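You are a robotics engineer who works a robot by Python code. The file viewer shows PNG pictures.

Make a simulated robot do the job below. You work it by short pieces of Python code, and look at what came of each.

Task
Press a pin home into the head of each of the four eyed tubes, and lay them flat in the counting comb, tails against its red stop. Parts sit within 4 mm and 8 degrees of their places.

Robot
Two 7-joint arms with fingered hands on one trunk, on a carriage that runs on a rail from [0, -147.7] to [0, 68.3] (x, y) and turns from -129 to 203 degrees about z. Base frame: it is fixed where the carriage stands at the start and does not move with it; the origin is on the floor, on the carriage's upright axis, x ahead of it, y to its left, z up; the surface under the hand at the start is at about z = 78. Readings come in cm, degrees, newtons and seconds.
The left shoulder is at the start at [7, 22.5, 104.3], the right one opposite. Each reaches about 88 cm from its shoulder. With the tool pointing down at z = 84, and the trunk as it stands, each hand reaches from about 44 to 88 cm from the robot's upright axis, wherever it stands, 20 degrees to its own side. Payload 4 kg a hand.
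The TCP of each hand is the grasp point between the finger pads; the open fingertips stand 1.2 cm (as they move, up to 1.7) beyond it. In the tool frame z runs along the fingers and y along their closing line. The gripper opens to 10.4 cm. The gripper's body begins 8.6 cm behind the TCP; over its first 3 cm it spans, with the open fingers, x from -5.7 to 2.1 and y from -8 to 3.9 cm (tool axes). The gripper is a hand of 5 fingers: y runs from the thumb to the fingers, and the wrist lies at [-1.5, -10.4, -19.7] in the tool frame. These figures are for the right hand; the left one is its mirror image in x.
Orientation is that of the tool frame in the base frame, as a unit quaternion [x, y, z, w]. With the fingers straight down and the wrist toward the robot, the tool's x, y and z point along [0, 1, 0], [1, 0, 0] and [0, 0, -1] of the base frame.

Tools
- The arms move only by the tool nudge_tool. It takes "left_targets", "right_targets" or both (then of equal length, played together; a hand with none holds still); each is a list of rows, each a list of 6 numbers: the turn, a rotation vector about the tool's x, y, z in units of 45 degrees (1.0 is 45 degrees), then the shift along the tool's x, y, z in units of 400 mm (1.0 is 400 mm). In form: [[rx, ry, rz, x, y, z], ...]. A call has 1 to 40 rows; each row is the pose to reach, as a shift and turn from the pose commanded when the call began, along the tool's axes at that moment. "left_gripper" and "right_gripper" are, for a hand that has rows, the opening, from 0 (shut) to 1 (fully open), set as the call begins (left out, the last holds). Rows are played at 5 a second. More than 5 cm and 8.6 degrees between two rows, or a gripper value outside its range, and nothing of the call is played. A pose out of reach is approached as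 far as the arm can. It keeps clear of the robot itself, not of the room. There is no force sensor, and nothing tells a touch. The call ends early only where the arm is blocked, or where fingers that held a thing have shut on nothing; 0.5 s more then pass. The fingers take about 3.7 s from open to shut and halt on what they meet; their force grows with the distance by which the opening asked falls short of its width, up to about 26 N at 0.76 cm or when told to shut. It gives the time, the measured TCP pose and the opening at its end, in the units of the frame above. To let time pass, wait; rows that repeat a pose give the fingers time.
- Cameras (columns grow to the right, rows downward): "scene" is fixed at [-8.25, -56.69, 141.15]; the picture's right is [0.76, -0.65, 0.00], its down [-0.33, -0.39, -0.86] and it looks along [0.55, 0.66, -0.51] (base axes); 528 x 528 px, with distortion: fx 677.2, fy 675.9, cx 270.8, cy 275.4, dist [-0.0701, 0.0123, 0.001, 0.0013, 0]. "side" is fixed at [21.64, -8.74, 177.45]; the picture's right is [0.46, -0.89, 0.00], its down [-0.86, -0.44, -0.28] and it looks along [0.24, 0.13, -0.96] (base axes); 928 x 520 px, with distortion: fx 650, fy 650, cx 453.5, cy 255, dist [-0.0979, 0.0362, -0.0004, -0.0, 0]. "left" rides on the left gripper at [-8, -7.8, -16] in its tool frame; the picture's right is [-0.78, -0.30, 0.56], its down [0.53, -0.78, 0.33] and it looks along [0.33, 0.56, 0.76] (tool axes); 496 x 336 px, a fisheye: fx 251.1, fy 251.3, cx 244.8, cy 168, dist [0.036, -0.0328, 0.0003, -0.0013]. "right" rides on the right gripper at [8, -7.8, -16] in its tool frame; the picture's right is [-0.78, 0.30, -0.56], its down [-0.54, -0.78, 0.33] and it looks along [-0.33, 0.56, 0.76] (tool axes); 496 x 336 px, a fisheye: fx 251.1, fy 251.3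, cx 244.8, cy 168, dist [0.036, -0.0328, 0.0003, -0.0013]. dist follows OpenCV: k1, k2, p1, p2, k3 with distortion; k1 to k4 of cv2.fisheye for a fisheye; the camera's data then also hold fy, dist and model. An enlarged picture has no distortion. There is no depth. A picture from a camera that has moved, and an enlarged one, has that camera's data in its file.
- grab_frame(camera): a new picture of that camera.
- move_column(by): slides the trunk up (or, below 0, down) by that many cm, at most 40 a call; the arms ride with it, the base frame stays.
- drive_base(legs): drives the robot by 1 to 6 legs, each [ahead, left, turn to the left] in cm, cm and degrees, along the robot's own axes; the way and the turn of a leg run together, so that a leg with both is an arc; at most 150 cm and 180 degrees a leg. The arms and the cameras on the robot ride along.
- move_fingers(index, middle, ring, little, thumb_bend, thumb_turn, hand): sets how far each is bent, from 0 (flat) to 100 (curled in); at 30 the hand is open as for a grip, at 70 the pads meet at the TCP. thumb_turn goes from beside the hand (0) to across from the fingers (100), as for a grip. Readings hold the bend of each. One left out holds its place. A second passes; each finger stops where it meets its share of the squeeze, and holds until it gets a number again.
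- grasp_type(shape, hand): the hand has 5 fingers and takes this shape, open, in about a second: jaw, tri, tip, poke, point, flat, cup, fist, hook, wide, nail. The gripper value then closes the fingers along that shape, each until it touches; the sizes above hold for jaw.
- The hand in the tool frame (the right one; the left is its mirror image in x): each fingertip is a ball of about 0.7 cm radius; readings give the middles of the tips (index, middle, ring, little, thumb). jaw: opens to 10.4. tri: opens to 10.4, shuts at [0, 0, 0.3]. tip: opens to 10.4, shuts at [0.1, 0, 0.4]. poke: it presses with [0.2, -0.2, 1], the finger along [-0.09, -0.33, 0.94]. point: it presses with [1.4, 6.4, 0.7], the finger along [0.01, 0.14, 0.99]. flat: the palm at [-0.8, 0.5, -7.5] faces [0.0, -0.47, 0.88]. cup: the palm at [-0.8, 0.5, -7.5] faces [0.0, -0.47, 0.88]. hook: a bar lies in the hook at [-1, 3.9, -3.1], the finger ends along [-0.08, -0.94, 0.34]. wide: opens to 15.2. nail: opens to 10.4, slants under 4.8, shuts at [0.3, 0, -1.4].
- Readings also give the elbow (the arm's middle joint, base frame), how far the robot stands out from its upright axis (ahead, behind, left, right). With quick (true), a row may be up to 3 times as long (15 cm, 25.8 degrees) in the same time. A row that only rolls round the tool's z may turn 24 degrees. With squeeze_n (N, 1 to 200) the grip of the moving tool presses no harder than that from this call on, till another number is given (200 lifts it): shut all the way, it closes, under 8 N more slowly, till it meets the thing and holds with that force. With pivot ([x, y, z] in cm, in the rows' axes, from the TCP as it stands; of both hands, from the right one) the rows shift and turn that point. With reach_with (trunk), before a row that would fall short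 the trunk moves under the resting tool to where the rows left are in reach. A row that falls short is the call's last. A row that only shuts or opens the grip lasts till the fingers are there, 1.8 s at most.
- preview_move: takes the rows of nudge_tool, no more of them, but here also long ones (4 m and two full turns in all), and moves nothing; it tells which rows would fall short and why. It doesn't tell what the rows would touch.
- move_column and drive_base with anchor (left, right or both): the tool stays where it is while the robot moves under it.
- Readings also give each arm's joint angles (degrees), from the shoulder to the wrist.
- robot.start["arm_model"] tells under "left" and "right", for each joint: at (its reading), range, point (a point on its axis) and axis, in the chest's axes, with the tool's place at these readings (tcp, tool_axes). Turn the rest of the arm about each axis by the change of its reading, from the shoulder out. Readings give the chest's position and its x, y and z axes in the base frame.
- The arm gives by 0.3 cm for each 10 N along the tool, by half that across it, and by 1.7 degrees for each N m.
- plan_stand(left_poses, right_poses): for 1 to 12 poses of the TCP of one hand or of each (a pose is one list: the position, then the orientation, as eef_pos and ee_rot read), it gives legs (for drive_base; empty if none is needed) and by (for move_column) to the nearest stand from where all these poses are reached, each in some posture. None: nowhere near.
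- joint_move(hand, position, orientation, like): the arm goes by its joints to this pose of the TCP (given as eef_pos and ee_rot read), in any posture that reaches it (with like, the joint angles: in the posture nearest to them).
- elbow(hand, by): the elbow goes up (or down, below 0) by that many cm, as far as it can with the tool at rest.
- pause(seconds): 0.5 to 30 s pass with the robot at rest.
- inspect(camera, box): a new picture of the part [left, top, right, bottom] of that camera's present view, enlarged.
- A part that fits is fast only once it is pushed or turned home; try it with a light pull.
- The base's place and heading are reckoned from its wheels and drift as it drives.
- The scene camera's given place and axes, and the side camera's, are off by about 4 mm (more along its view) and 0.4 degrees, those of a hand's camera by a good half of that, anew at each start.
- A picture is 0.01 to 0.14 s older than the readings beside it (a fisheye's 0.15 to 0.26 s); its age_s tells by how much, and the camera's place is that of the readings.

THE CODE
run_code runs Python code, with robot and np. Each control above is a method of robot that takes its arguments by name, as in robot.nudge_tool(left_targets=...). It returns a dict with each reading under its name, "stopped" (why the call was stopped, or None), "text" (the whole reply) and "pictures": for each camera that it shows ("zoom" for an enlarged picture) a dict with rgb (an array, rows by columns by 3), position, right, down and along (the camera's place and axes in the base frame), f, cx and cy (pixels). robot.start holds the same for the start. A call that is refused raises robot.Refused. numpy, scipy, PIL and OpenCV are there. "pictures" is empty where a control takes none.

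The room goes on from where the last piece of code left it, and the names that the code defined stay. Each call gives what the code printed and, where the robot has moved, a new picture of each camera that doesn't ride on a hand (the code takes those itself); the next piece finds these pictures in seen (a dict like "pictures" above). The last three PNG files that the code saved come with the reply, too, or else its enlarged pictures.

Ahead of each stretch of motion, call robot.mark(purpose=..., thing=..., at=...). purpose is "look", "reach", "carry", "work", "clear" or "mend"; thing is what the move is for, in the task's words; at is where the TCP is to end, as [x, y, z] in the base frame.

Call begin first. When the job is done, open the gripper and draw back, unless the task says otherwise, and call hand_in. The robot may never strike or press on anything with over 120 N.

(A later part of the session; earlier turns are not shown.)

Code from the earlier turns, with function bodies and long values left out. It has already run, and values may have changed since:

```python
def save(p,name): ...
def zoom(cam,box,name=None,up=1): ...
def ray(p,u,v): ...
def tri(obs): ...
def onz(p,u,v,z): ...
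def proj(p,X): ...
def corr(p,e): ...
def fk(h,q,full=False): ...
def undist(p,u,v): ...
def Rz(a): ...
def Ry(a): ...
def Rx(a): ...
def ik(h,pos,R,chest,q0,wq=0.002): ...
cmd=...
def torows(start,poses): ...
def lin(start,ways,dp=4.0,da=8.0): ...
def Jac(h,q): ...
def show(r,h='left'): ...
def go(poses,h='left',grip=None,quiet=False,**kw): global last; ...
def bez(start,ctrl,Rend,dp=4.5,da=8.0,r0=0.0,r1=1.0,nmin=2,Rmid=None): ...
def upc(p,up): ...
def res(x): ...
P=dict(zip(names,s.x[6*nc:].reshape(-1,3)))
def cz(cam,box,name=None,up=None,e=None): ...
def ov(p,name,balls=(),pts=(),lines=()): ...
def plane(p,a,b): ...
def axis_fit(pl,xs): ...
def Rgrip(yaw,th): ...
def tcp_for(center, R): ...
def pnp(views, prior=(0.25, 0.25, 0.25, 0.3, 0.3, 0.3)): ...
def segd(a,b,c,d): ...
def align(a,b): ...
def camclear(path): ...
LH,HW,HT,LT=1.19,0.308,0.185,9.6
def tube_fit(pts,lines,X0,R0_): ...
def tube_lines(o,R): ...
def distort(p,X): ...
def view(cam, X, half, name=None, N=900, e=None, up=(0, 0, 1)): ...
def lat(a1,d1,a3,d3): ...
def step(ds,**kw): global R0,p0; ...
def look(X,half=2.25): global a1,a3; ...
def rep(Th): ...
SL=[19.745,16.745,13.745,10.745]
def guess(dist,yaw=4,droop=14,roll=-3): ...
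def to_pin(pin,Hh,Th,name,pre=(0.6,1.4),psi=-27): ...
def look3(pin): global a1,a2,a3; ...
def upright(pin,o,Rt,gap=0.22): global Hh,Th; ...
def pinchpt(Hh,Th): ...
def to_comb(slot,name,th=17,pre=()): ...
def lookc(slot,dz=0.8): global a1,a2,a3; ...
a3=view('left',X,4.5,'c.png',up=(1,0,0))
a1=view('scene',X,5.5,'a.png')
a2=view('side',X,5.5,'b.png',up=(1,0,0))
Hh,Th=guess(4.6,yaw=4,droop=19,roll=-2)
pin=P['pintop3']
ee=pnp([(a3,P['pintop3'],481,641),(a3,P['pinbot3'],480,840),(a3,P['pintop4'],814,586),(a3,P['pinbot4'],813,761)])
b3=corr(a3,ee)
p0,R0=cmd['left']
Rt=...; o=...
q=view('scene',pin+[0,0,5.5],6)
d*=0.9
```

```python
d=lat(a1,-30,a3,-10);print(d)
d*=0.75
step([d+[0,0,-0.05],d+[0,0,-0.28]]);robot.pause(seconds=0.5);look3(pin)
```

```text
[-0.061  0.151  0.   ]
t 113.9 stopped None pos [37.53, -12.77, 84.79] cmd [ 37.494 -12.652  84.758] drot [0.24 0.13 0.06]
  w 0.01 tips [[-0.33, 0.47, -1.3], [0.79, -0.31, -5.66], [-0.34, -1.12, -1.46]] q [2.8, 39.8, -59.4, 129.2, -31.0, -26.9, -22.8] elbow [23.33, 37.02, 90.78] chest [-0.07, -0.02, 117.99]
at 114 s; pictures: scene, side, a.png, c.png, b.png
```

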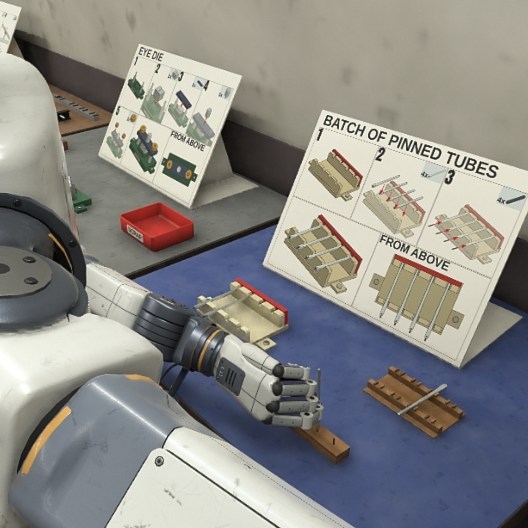

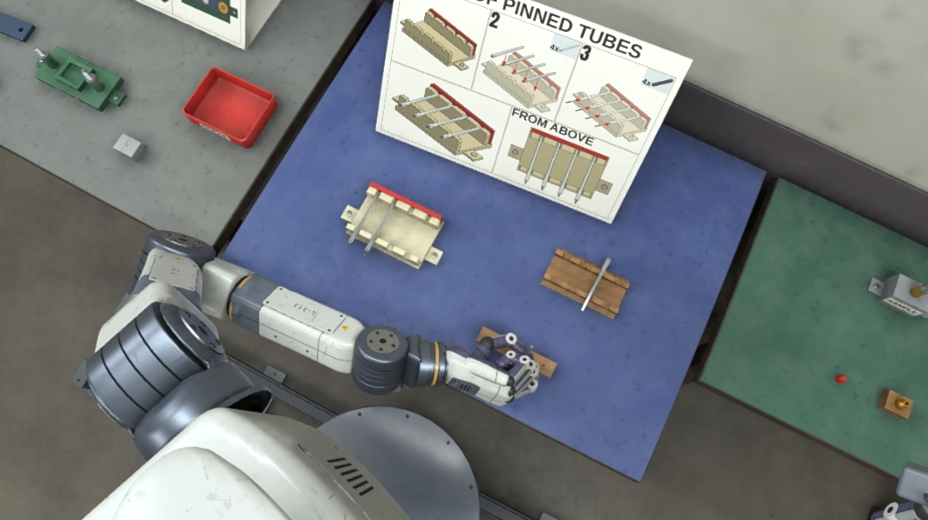

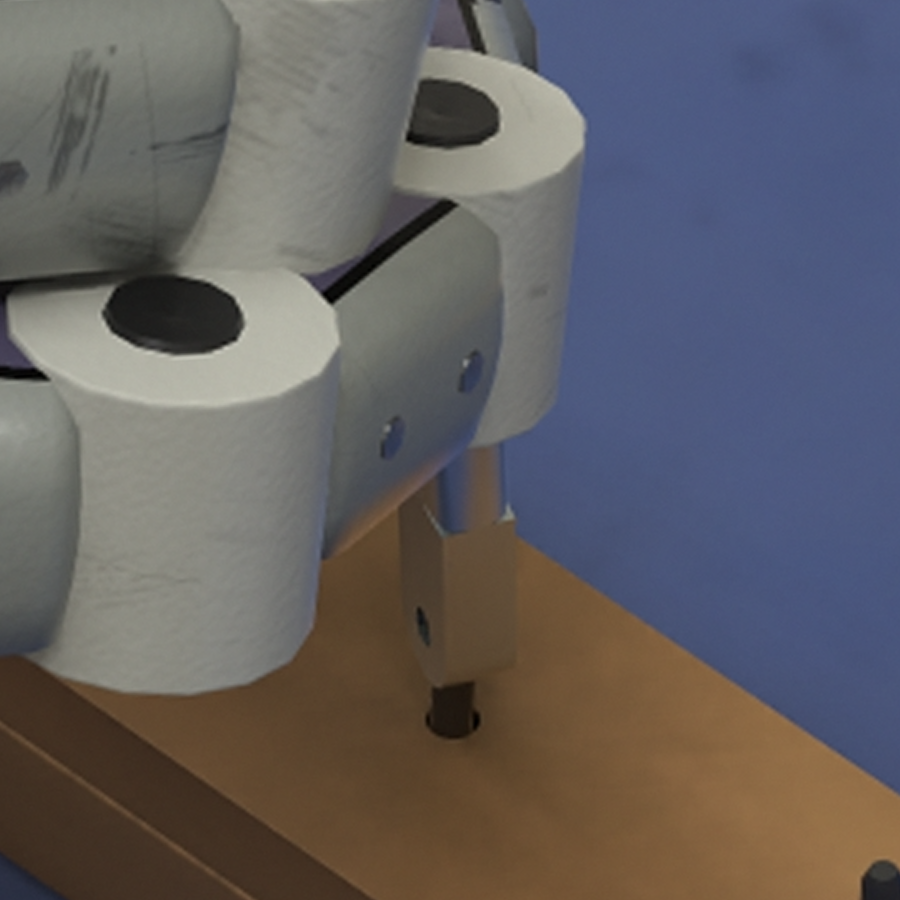

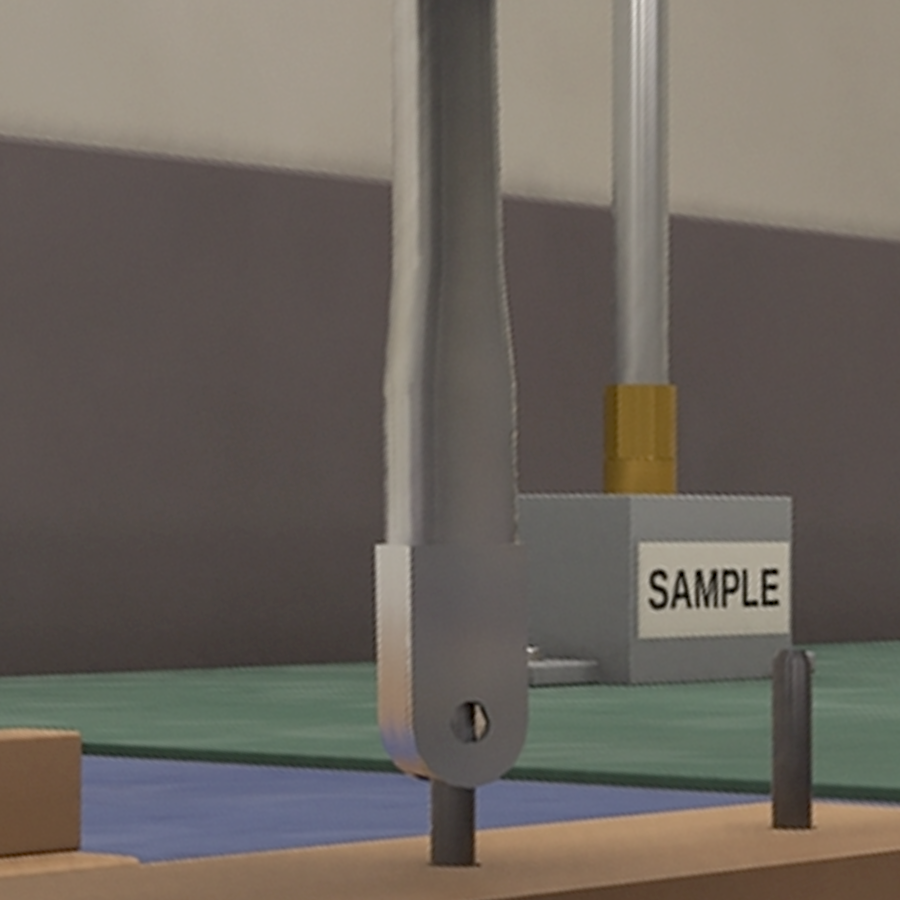

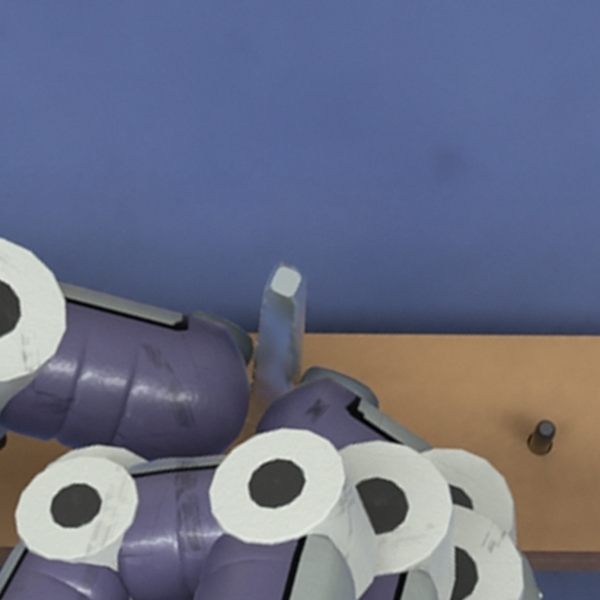

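```python
step([[0,0.005,-0.08],[0,0.005,-0.25],[0,0.005,-0.42]],squeeze_n=7.5);robot.pause(seconds=0.5);look3(pin)
```

```text
t 115.3 stopped None pos [37.43, -12.67, 84.36] cmd [ 37.494 -12.647  84.338] drot [ 0.36 -0.06  0.03]
  w 0.01 tips [[-0.4, 0.58, -1.22], [0.79, -0.19, -5.86], [-0.24, -1.01, -1.59]] q [2.3, 39.6, -59.1, 128.6, -31.6, -26.1, -22.6] elbow [22.85, 37.34, 90.69] chest [-0.09, -0.01, 118.0]
at 116 s; pictures: scene, side, a.png, c.png, b.png
```

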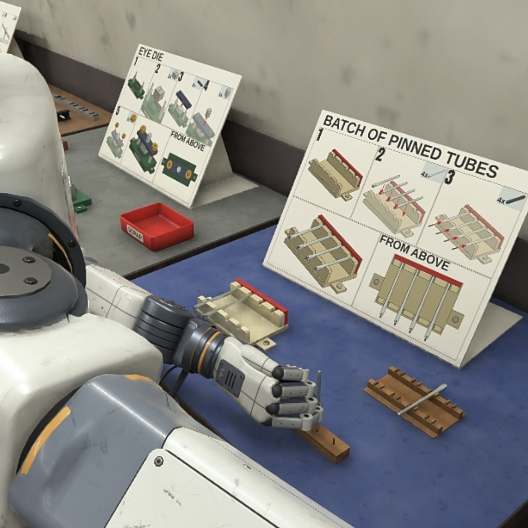

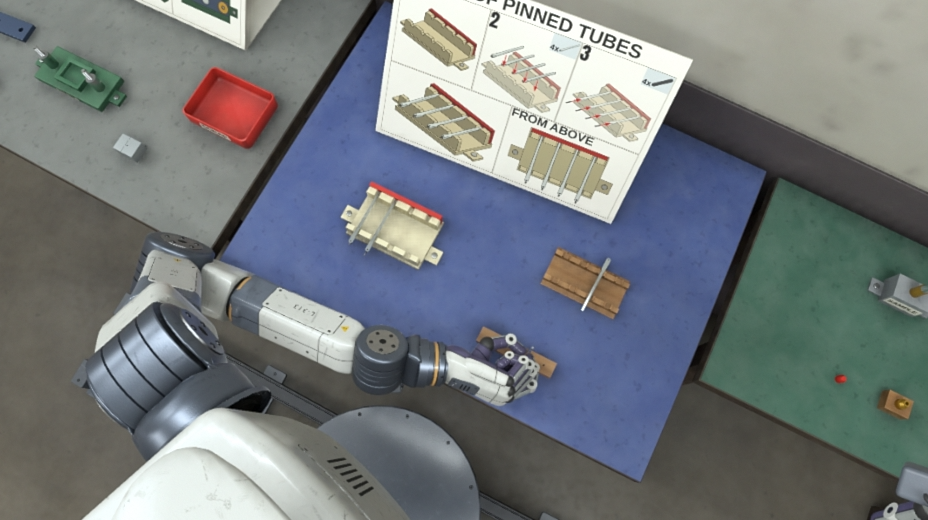

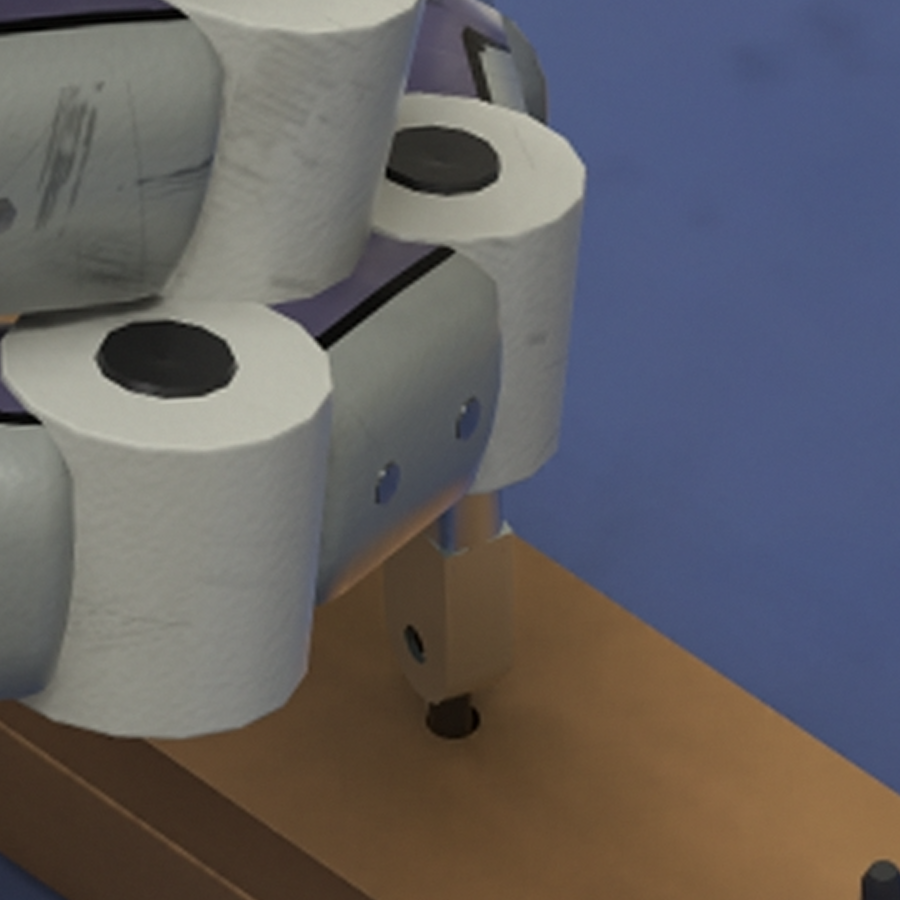

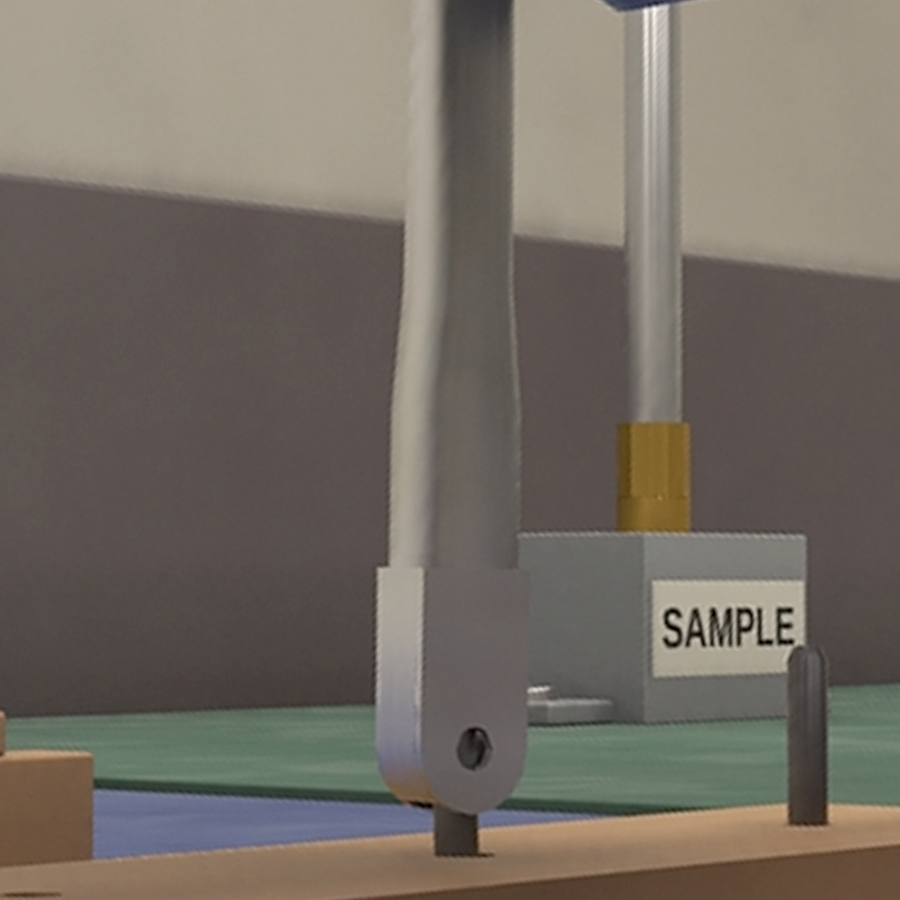

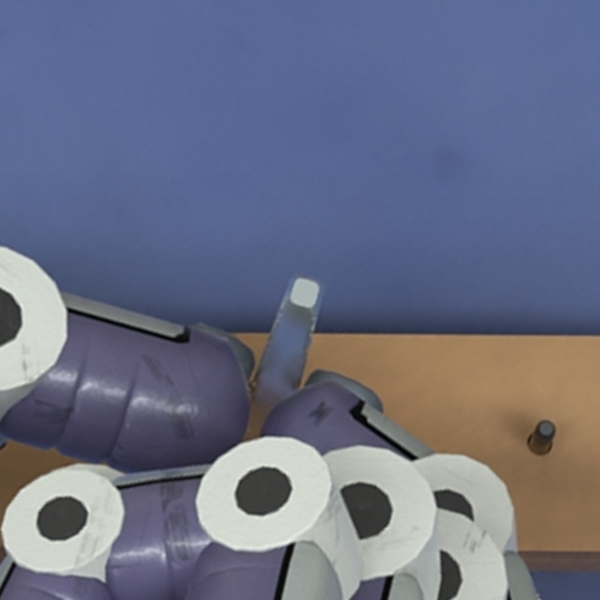

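```python
step([[0,0,0.25],[0,0,0.6]],squeeze_n=6);robot.pause(seconds=0.5);look3(pin)
```

```text
t 116.7 stopped None pos [37.56, -12.56, 84.9] cmd [ 37.494 -12.647  84.938] drot [0.24 0.13 0.06]
  w 0.01 tips [[-0.36, 0.49, -1.29], [0.79, -0.19, -5.86], [-0.14, -0.96, -1.5]] q [2.8, 39.8, -59.5, 129.4, -30.8, -27.1, -23.0] elbow [23.36, 37.1, 91.03] chest [-0.06, -0.01, 117.99]
at 117 s; pictures: scene, side, a.png, c.png, b.png
```

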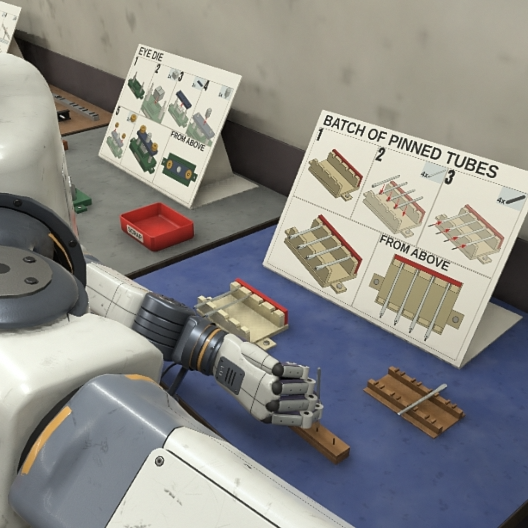

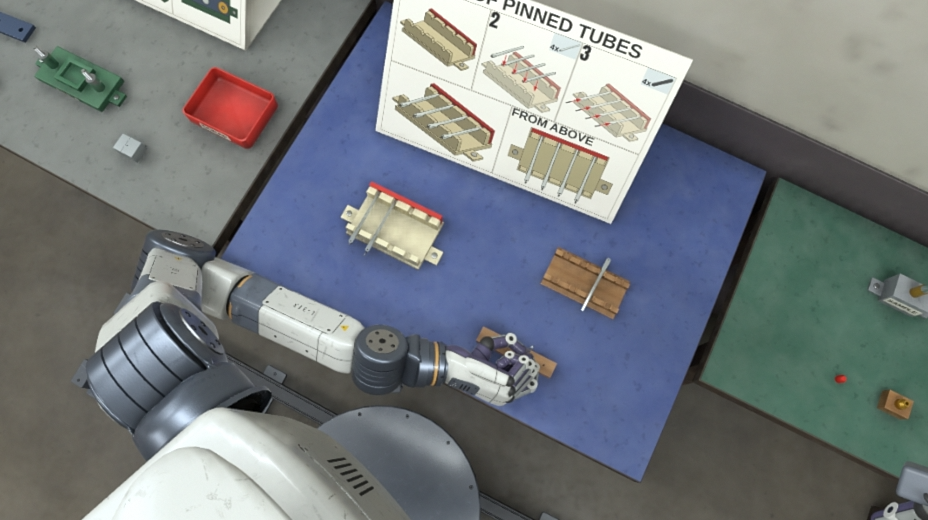

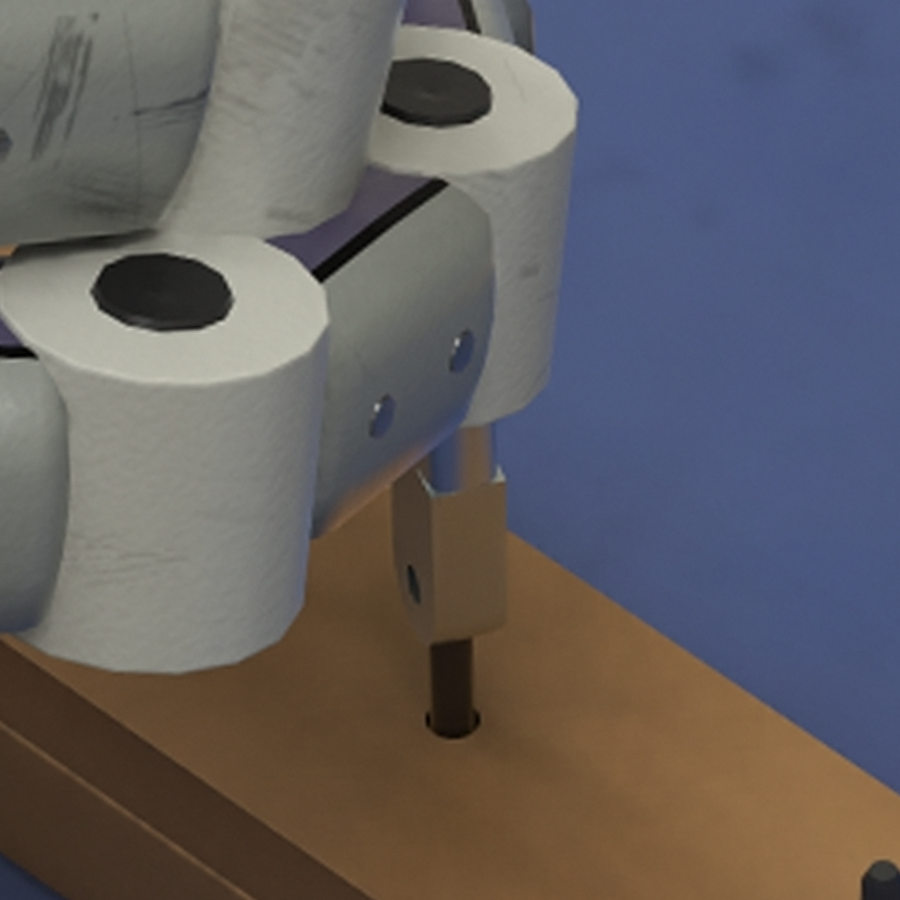

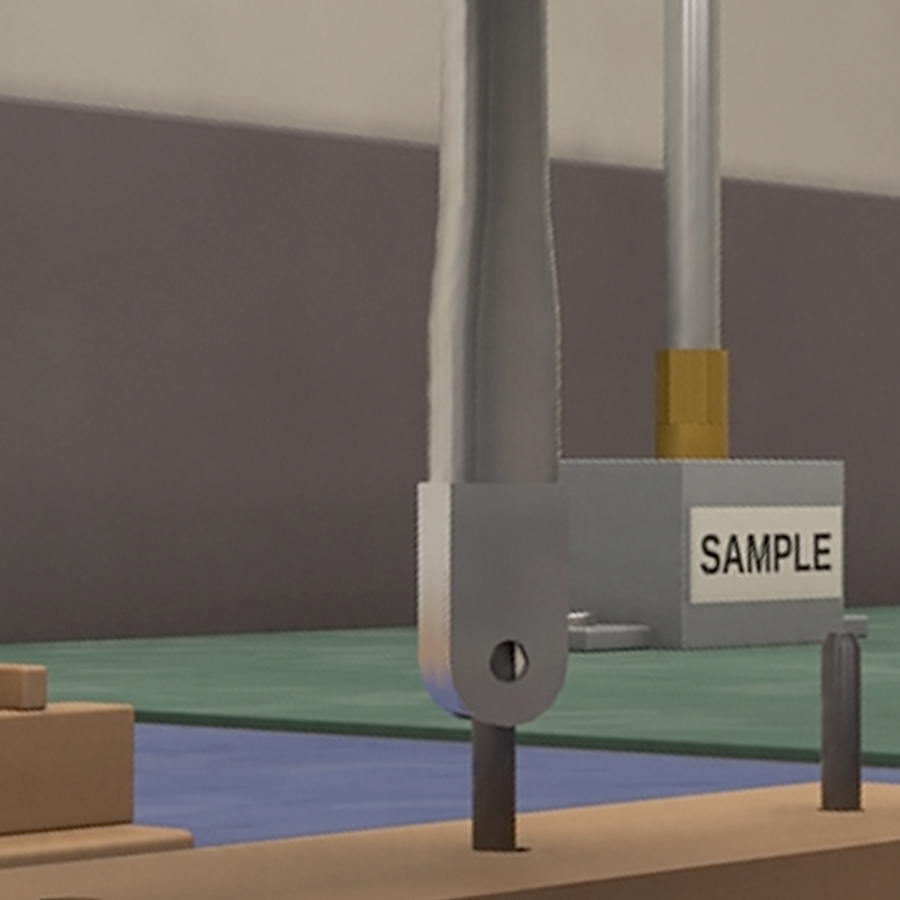

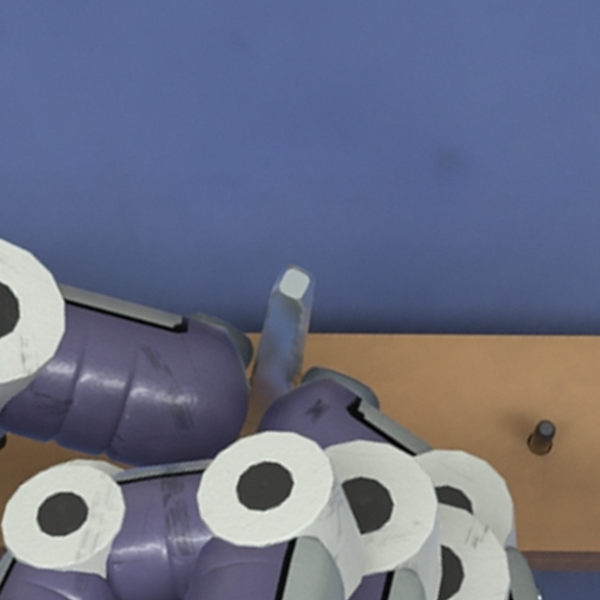

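```python
ee=pnp([(a3,P['pinbot3'],500,850),(a3,P['pintop4'],841,632),(a3,P['pinbot4'],842,810)]);b3=corr(a3,ee)
p0,R0=cmd['left']
o,Rt=tube_fit([(a1,(HW,0,-HT),413,583),(a1,(LH,HW,-HT),434,493),(a1,(LH,HW,HT),505,481),(b3,(HW,0,-HT),510,661),(b3,(LH,HW,-HT),567,484),(b3,(LH,-HW,-HT),451,483),(b3,(LH,-HW,HT),418,483),(a2,(LT,0,0),295,284)],[],p0+R0@Hh,R0@Th)
print(Hh,R0.T@(o-p0));Hh=R0.T@(o-p0);Th=R0.T@Rt;rep(Th);print(pinchpt(Hh,Th))
q=view('left',o+[0,0,0.3],0.9,'a.png')
```

```text
pnp [-0.194 -0.069  0.125  0.079 -0.188 -0.031] res 0.44
fit res [ 0.004  0.024  0.001  0.033 -0.01  -0.003 -0.017 -0.002 -0.021 -0.015  0.    -0.009  0.001 -0.014 -0.    -0.002]
[-4.588 -0.572  0.776] [-4.542 -0.498  0.762]
in hand: yaw 3.3 droop 17.8 roll 3.7
(np.float64(4.48864088692777), array([-0.275, -0.24 , -0.609]))
at 117 s; pictures: a.png
```

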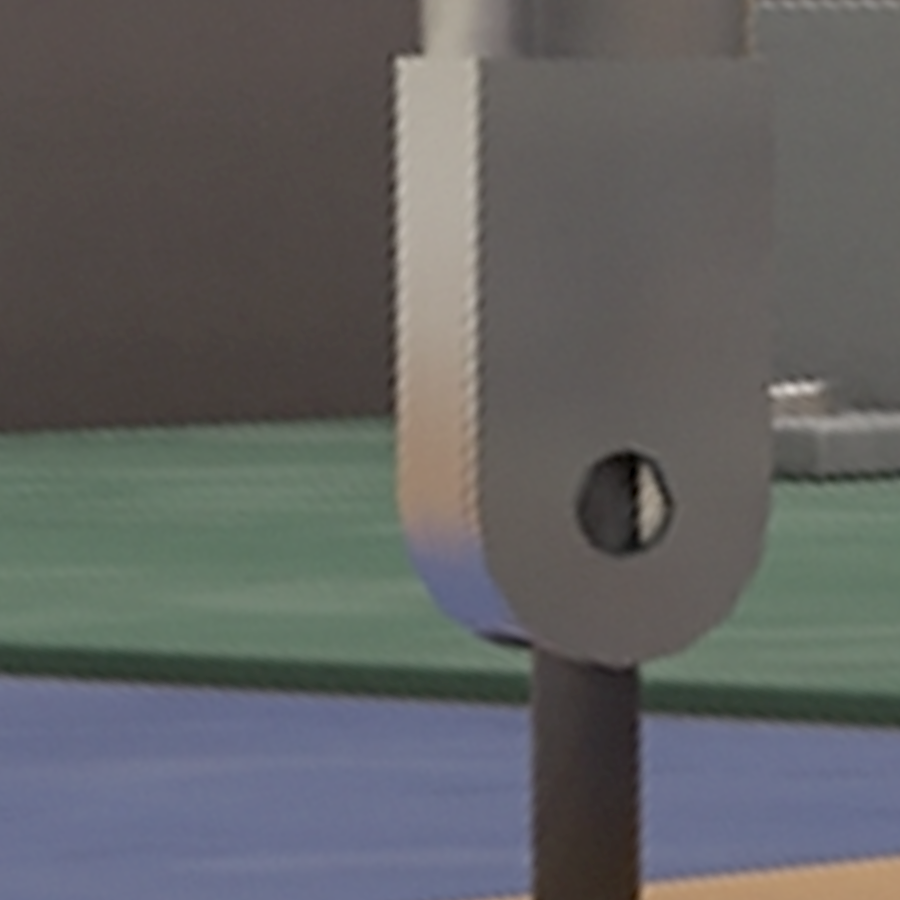

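```python
to_comb(SL[2],'third eyed tube into the counting comb',th=17,pre=(0.4,0.9))
lookc(SL[2])
```

```text
pinch 4.48864088692777 [-0.275 -0.24  -0.609]
21 [ 3.2  3.6  3.8  4.5  6.   7.6  9.4 11.1 12.9 14.5 16.1 17.6 18.8 19.7 20.4 20.8 21.  21.  20.7 20.3 20. ]
[[37.1, -12.2, 80.0], [37.1, -12.2, 80.5], [37.1, -12.1, 80.7], [37.0, -11.9, 81.1], [36.7, -11.4, 81.5], [36.4, -10.6, 82.0], [36.2, -9.4, 82.4], [36.1, -7.8, 82.8], [36.0, -5.9, 83.1], [36.1, -3.6, 83.4], [36.3, -1.1, 83.6], [36.5, 1.4, 83.8], [36.9, 3.9, 83.8], [37.2, 6.2, 83.8], [37.6, 8.3, 83.8], [38.0, 10.0, 83.7], [38.4, 11.4, 83.5], [38.7, 12.4, 83.4], [38.9, 13.0, 83.1], [39.0, 13.5, 82.7], [39.1, 13.7, 82.4]]
every row is in reach
left fingertips at the last pose, as now bent (base frame): [[44.5, 13.0, 83.2], [47.0, 14.1, 87.2], [48.8, 14.6, 87.3], [50.0, 14.7, 87.3], [44.7, 14.6, 83.2]]
t 121.8 stopped None pos [44.47, 13.5, 81.81] cmd [44.507 13.479 81.794] drot [-0.03  0.04  0.05]
  w 0.01 tips [[-0.42, 0.47, -1.3], [0.79, -0.19, -5.86], [-0.14, -0.96, -1.5]] q [32.1, 76.8, -57.4, 108.9, 115.1, -53.0, -51.6] elbow [31.08, 47.48, 110.69] chest [-0.05, -0.01, 117.99]
at 122 s; pictures: scene, side, a.png, b.png, c.png
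```

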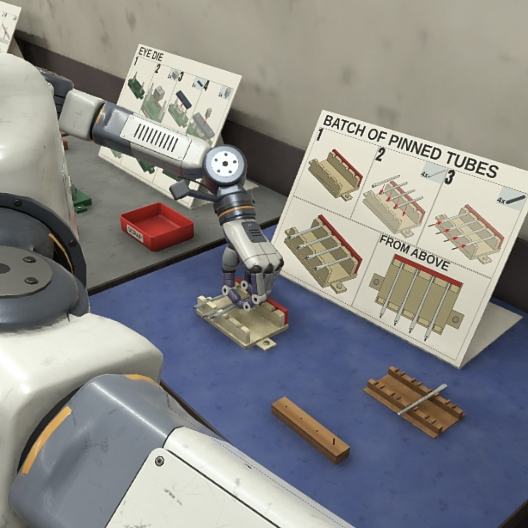

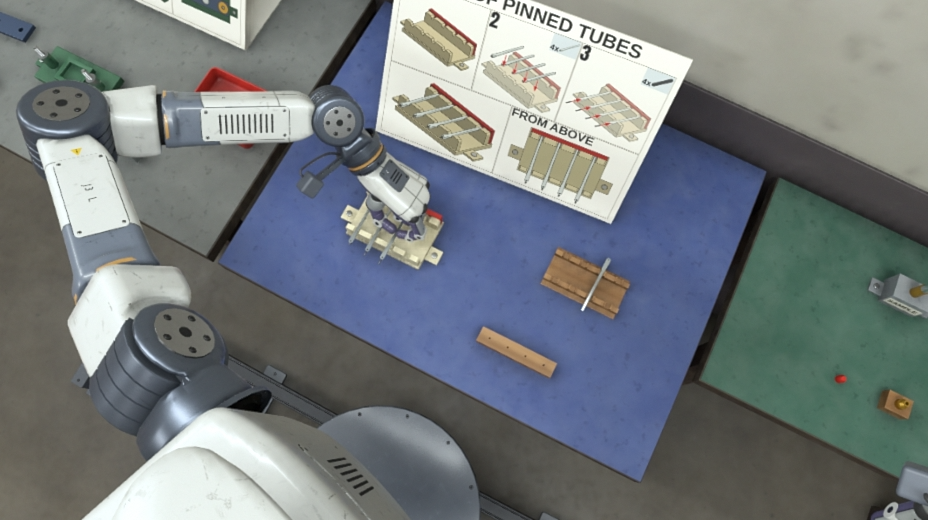

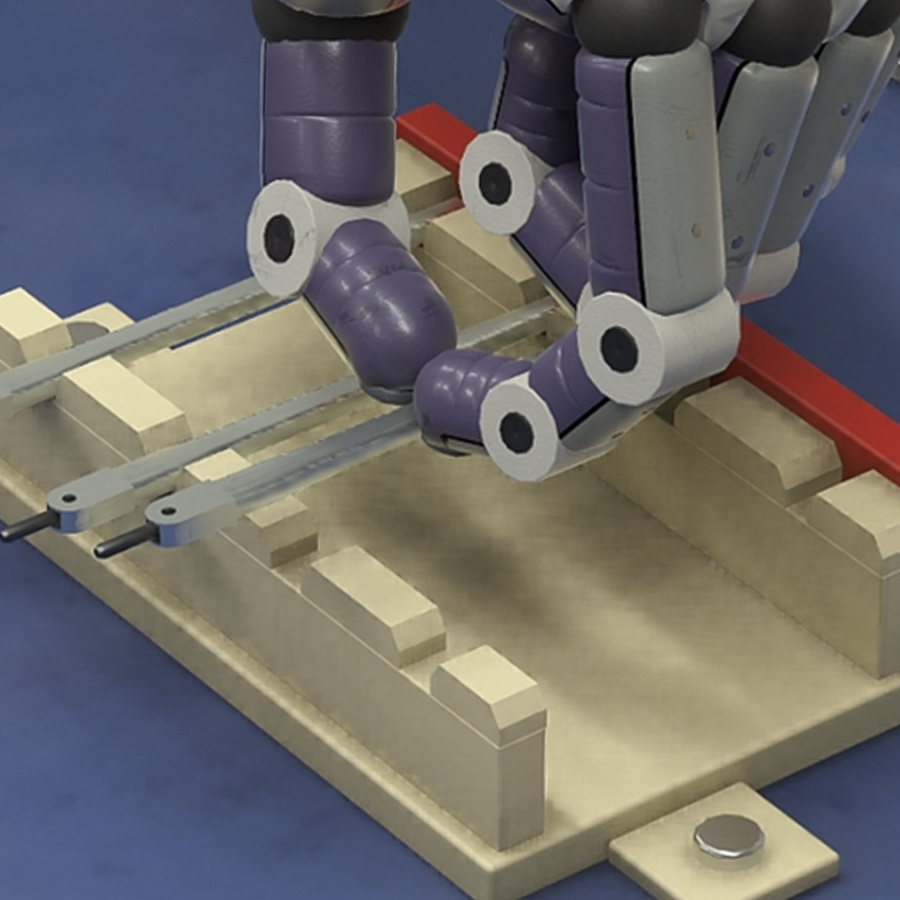

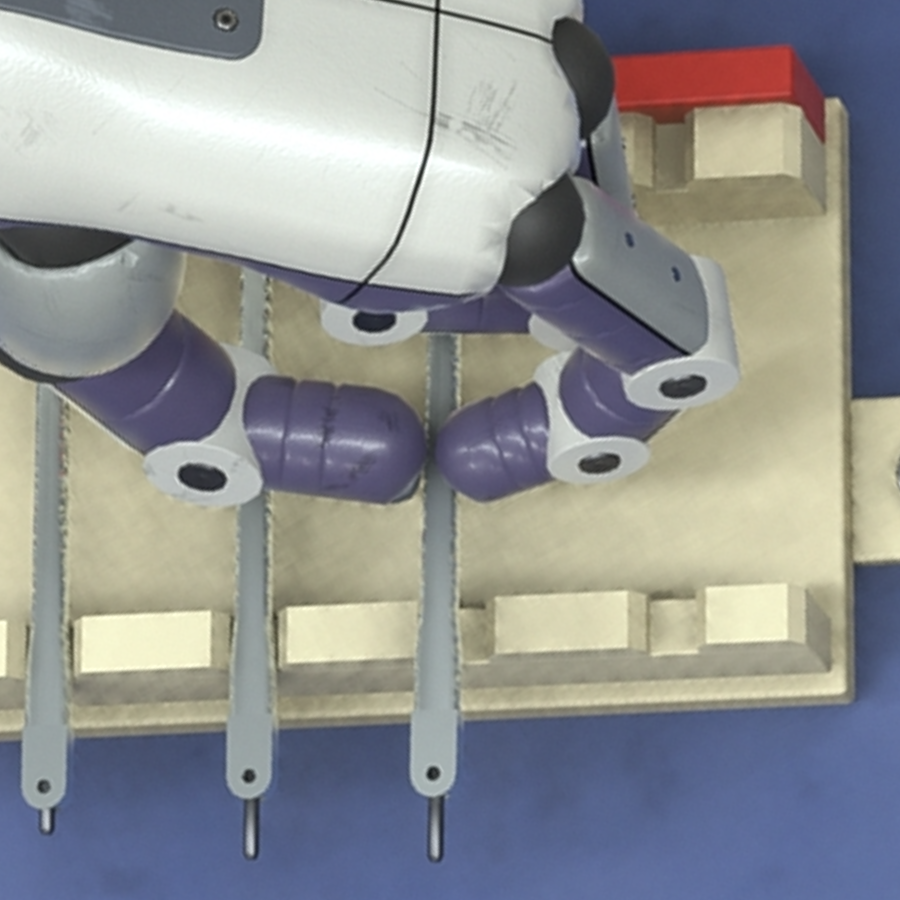

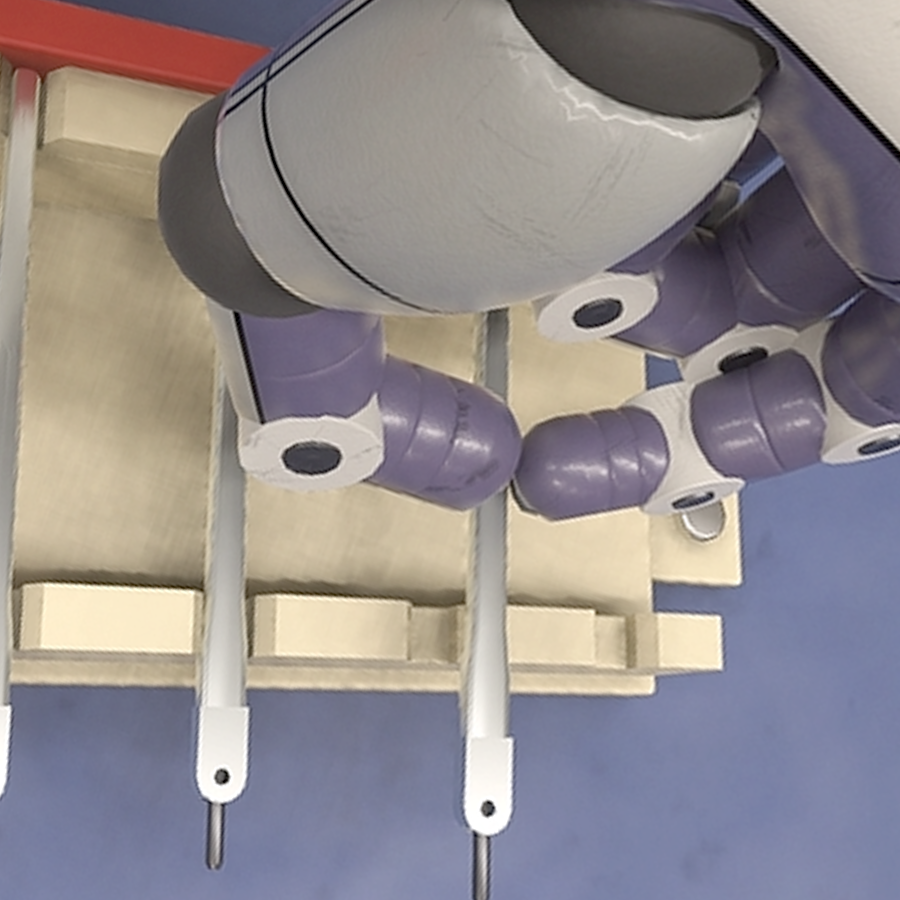

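```python
eB,e_=tri([(a1,68,498),(a2,249,776)]);print(eB,e_)
iD,e_=tri([(a1,517,432),(a2,599,463)]);print(iD,e_)
tI,e_=tri([(a1,279,237),(a2,202,478)]);print(tI,e_)
eC,e_=tri([(a1,168,511),(a2,433,773)]);print(eC,e_)
ptip,e_=tri([(a1,97,552),(a2,435,860)]);print(ptip,e_)
ee=pnp([(a3,eB,222,776),(a3,iD,693,500),(a3,tI,311,457),(a3,eC,488,808)]);b3=corr(a3,ee)
p0,R0=cmd['left']
o,Rt=tube_fit([(a1,(HW,0,-HT),168,511),(a2,(HW,0,-HT),433,773),(b3,(HW,0,-HT),488,808),(a1,(-.84,0,0),97,552),(a2,(-.84,0,0),435,860),(b3,(LH,HW,-HT),513,738)],[(a1,400,428),(a2,443,345),(a2,440,530),(b3,492,320),(b3,490,560)],p0+R0@Hh,R0@Th)
print(o,Rt,o+LT*Rt[:,0]);rep(R0.T@Rt)
for p,n in[(a1,'a.png')]: ov(p,n,lines=tube_lines(o,Rt))
```

```text
[40.609 16.806 81.068] [0.01, 0.01]
[44.22  11.197 83.723] [0.001, 0.001]
[44.225 16.706 84.071] [0.001, 0.001]
[40.223 13.775 82.661] [0.009, 0.009]
[39.049 13.793 82.461] [0.006, 0.006]
pnp [-0.029 -0.004 -0.018  0.125 -0.238  0.1  ] res 1.08
fit res [ 0.    -0.003 -0.     0.019  0.006  0.011  0.025 -0.007  0.007 -0.011 -0.016  0.005 -0.025  0.017  0.015  0.005 -0.031]
[39.903 13.762 82.485] [[ 1.    -0.022  0.015]
 [-0.021 -0.998 -0.065]
 [ 0.017  0.065 -0.998]] [49.499 13.563 82.646]
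in hand: yaw 4.5 droop 17.9 roll 0.4
at 122 s; pictures: a.png
```

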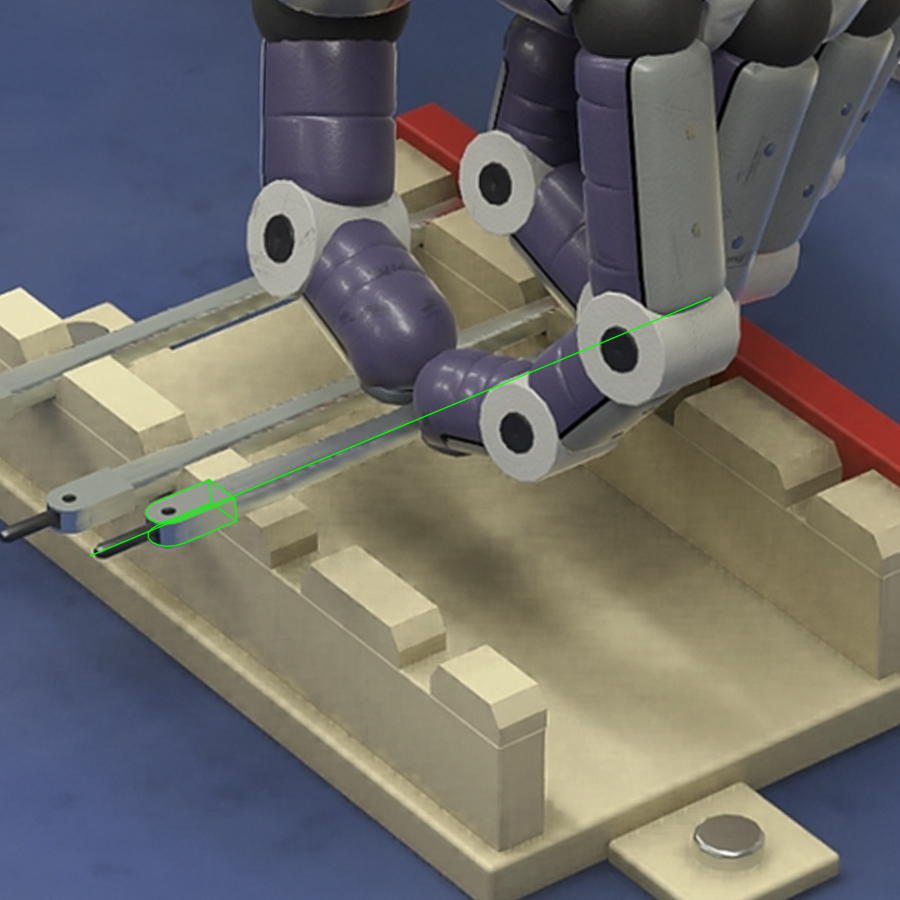

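```python
def lay(slot,o,Rt):
    global Hh,Th
    p0,R0=cmd['left'];Hh=R0.T@(o-p0);Th=R0.T@Rt;s,Pp=pinchpt(Hh,Th)
    Rl=Rz(-np.degrees(np.arctan2(Rt[1,0],Rt[0,0])))@R0
    tg=np.array([40.30+s,slot,80.86])-Rl@Pp;print(tg,p0)
    go([(tg+d,Rl) for d in np.array([[-.36,0,1.2],[-.33,0,.6],[-.3,0,.2],[-.22,0,.03],[-.08,0,0],[.06,0,0]])])
lay(SL[2],o,Rt);lookc(SL[2],0)
```

```text
[44.91  13.557 80.093] [44.507 13.479 81.794]
t 123.8 stopped None pos [44.96, 13.53, 80.14] cmd [44.97  13.557 80.093] drot [ 0.05 -0.04  0.13]
  w 0.01 tips [[-0.42, 0.47, -1.3], [0.79, -0.19, -5.86], [-0.3, -1.15, -1.46]] q [30.9, 75.5, -57.8, 106.7, 114.7, -51.5, -52.7] elbow [31.22, 47.23, 109.95] chest [-0.07, -0.03, 117.99]
at 124 s; pictures: scene, side, a.png, b.png, c.png
```

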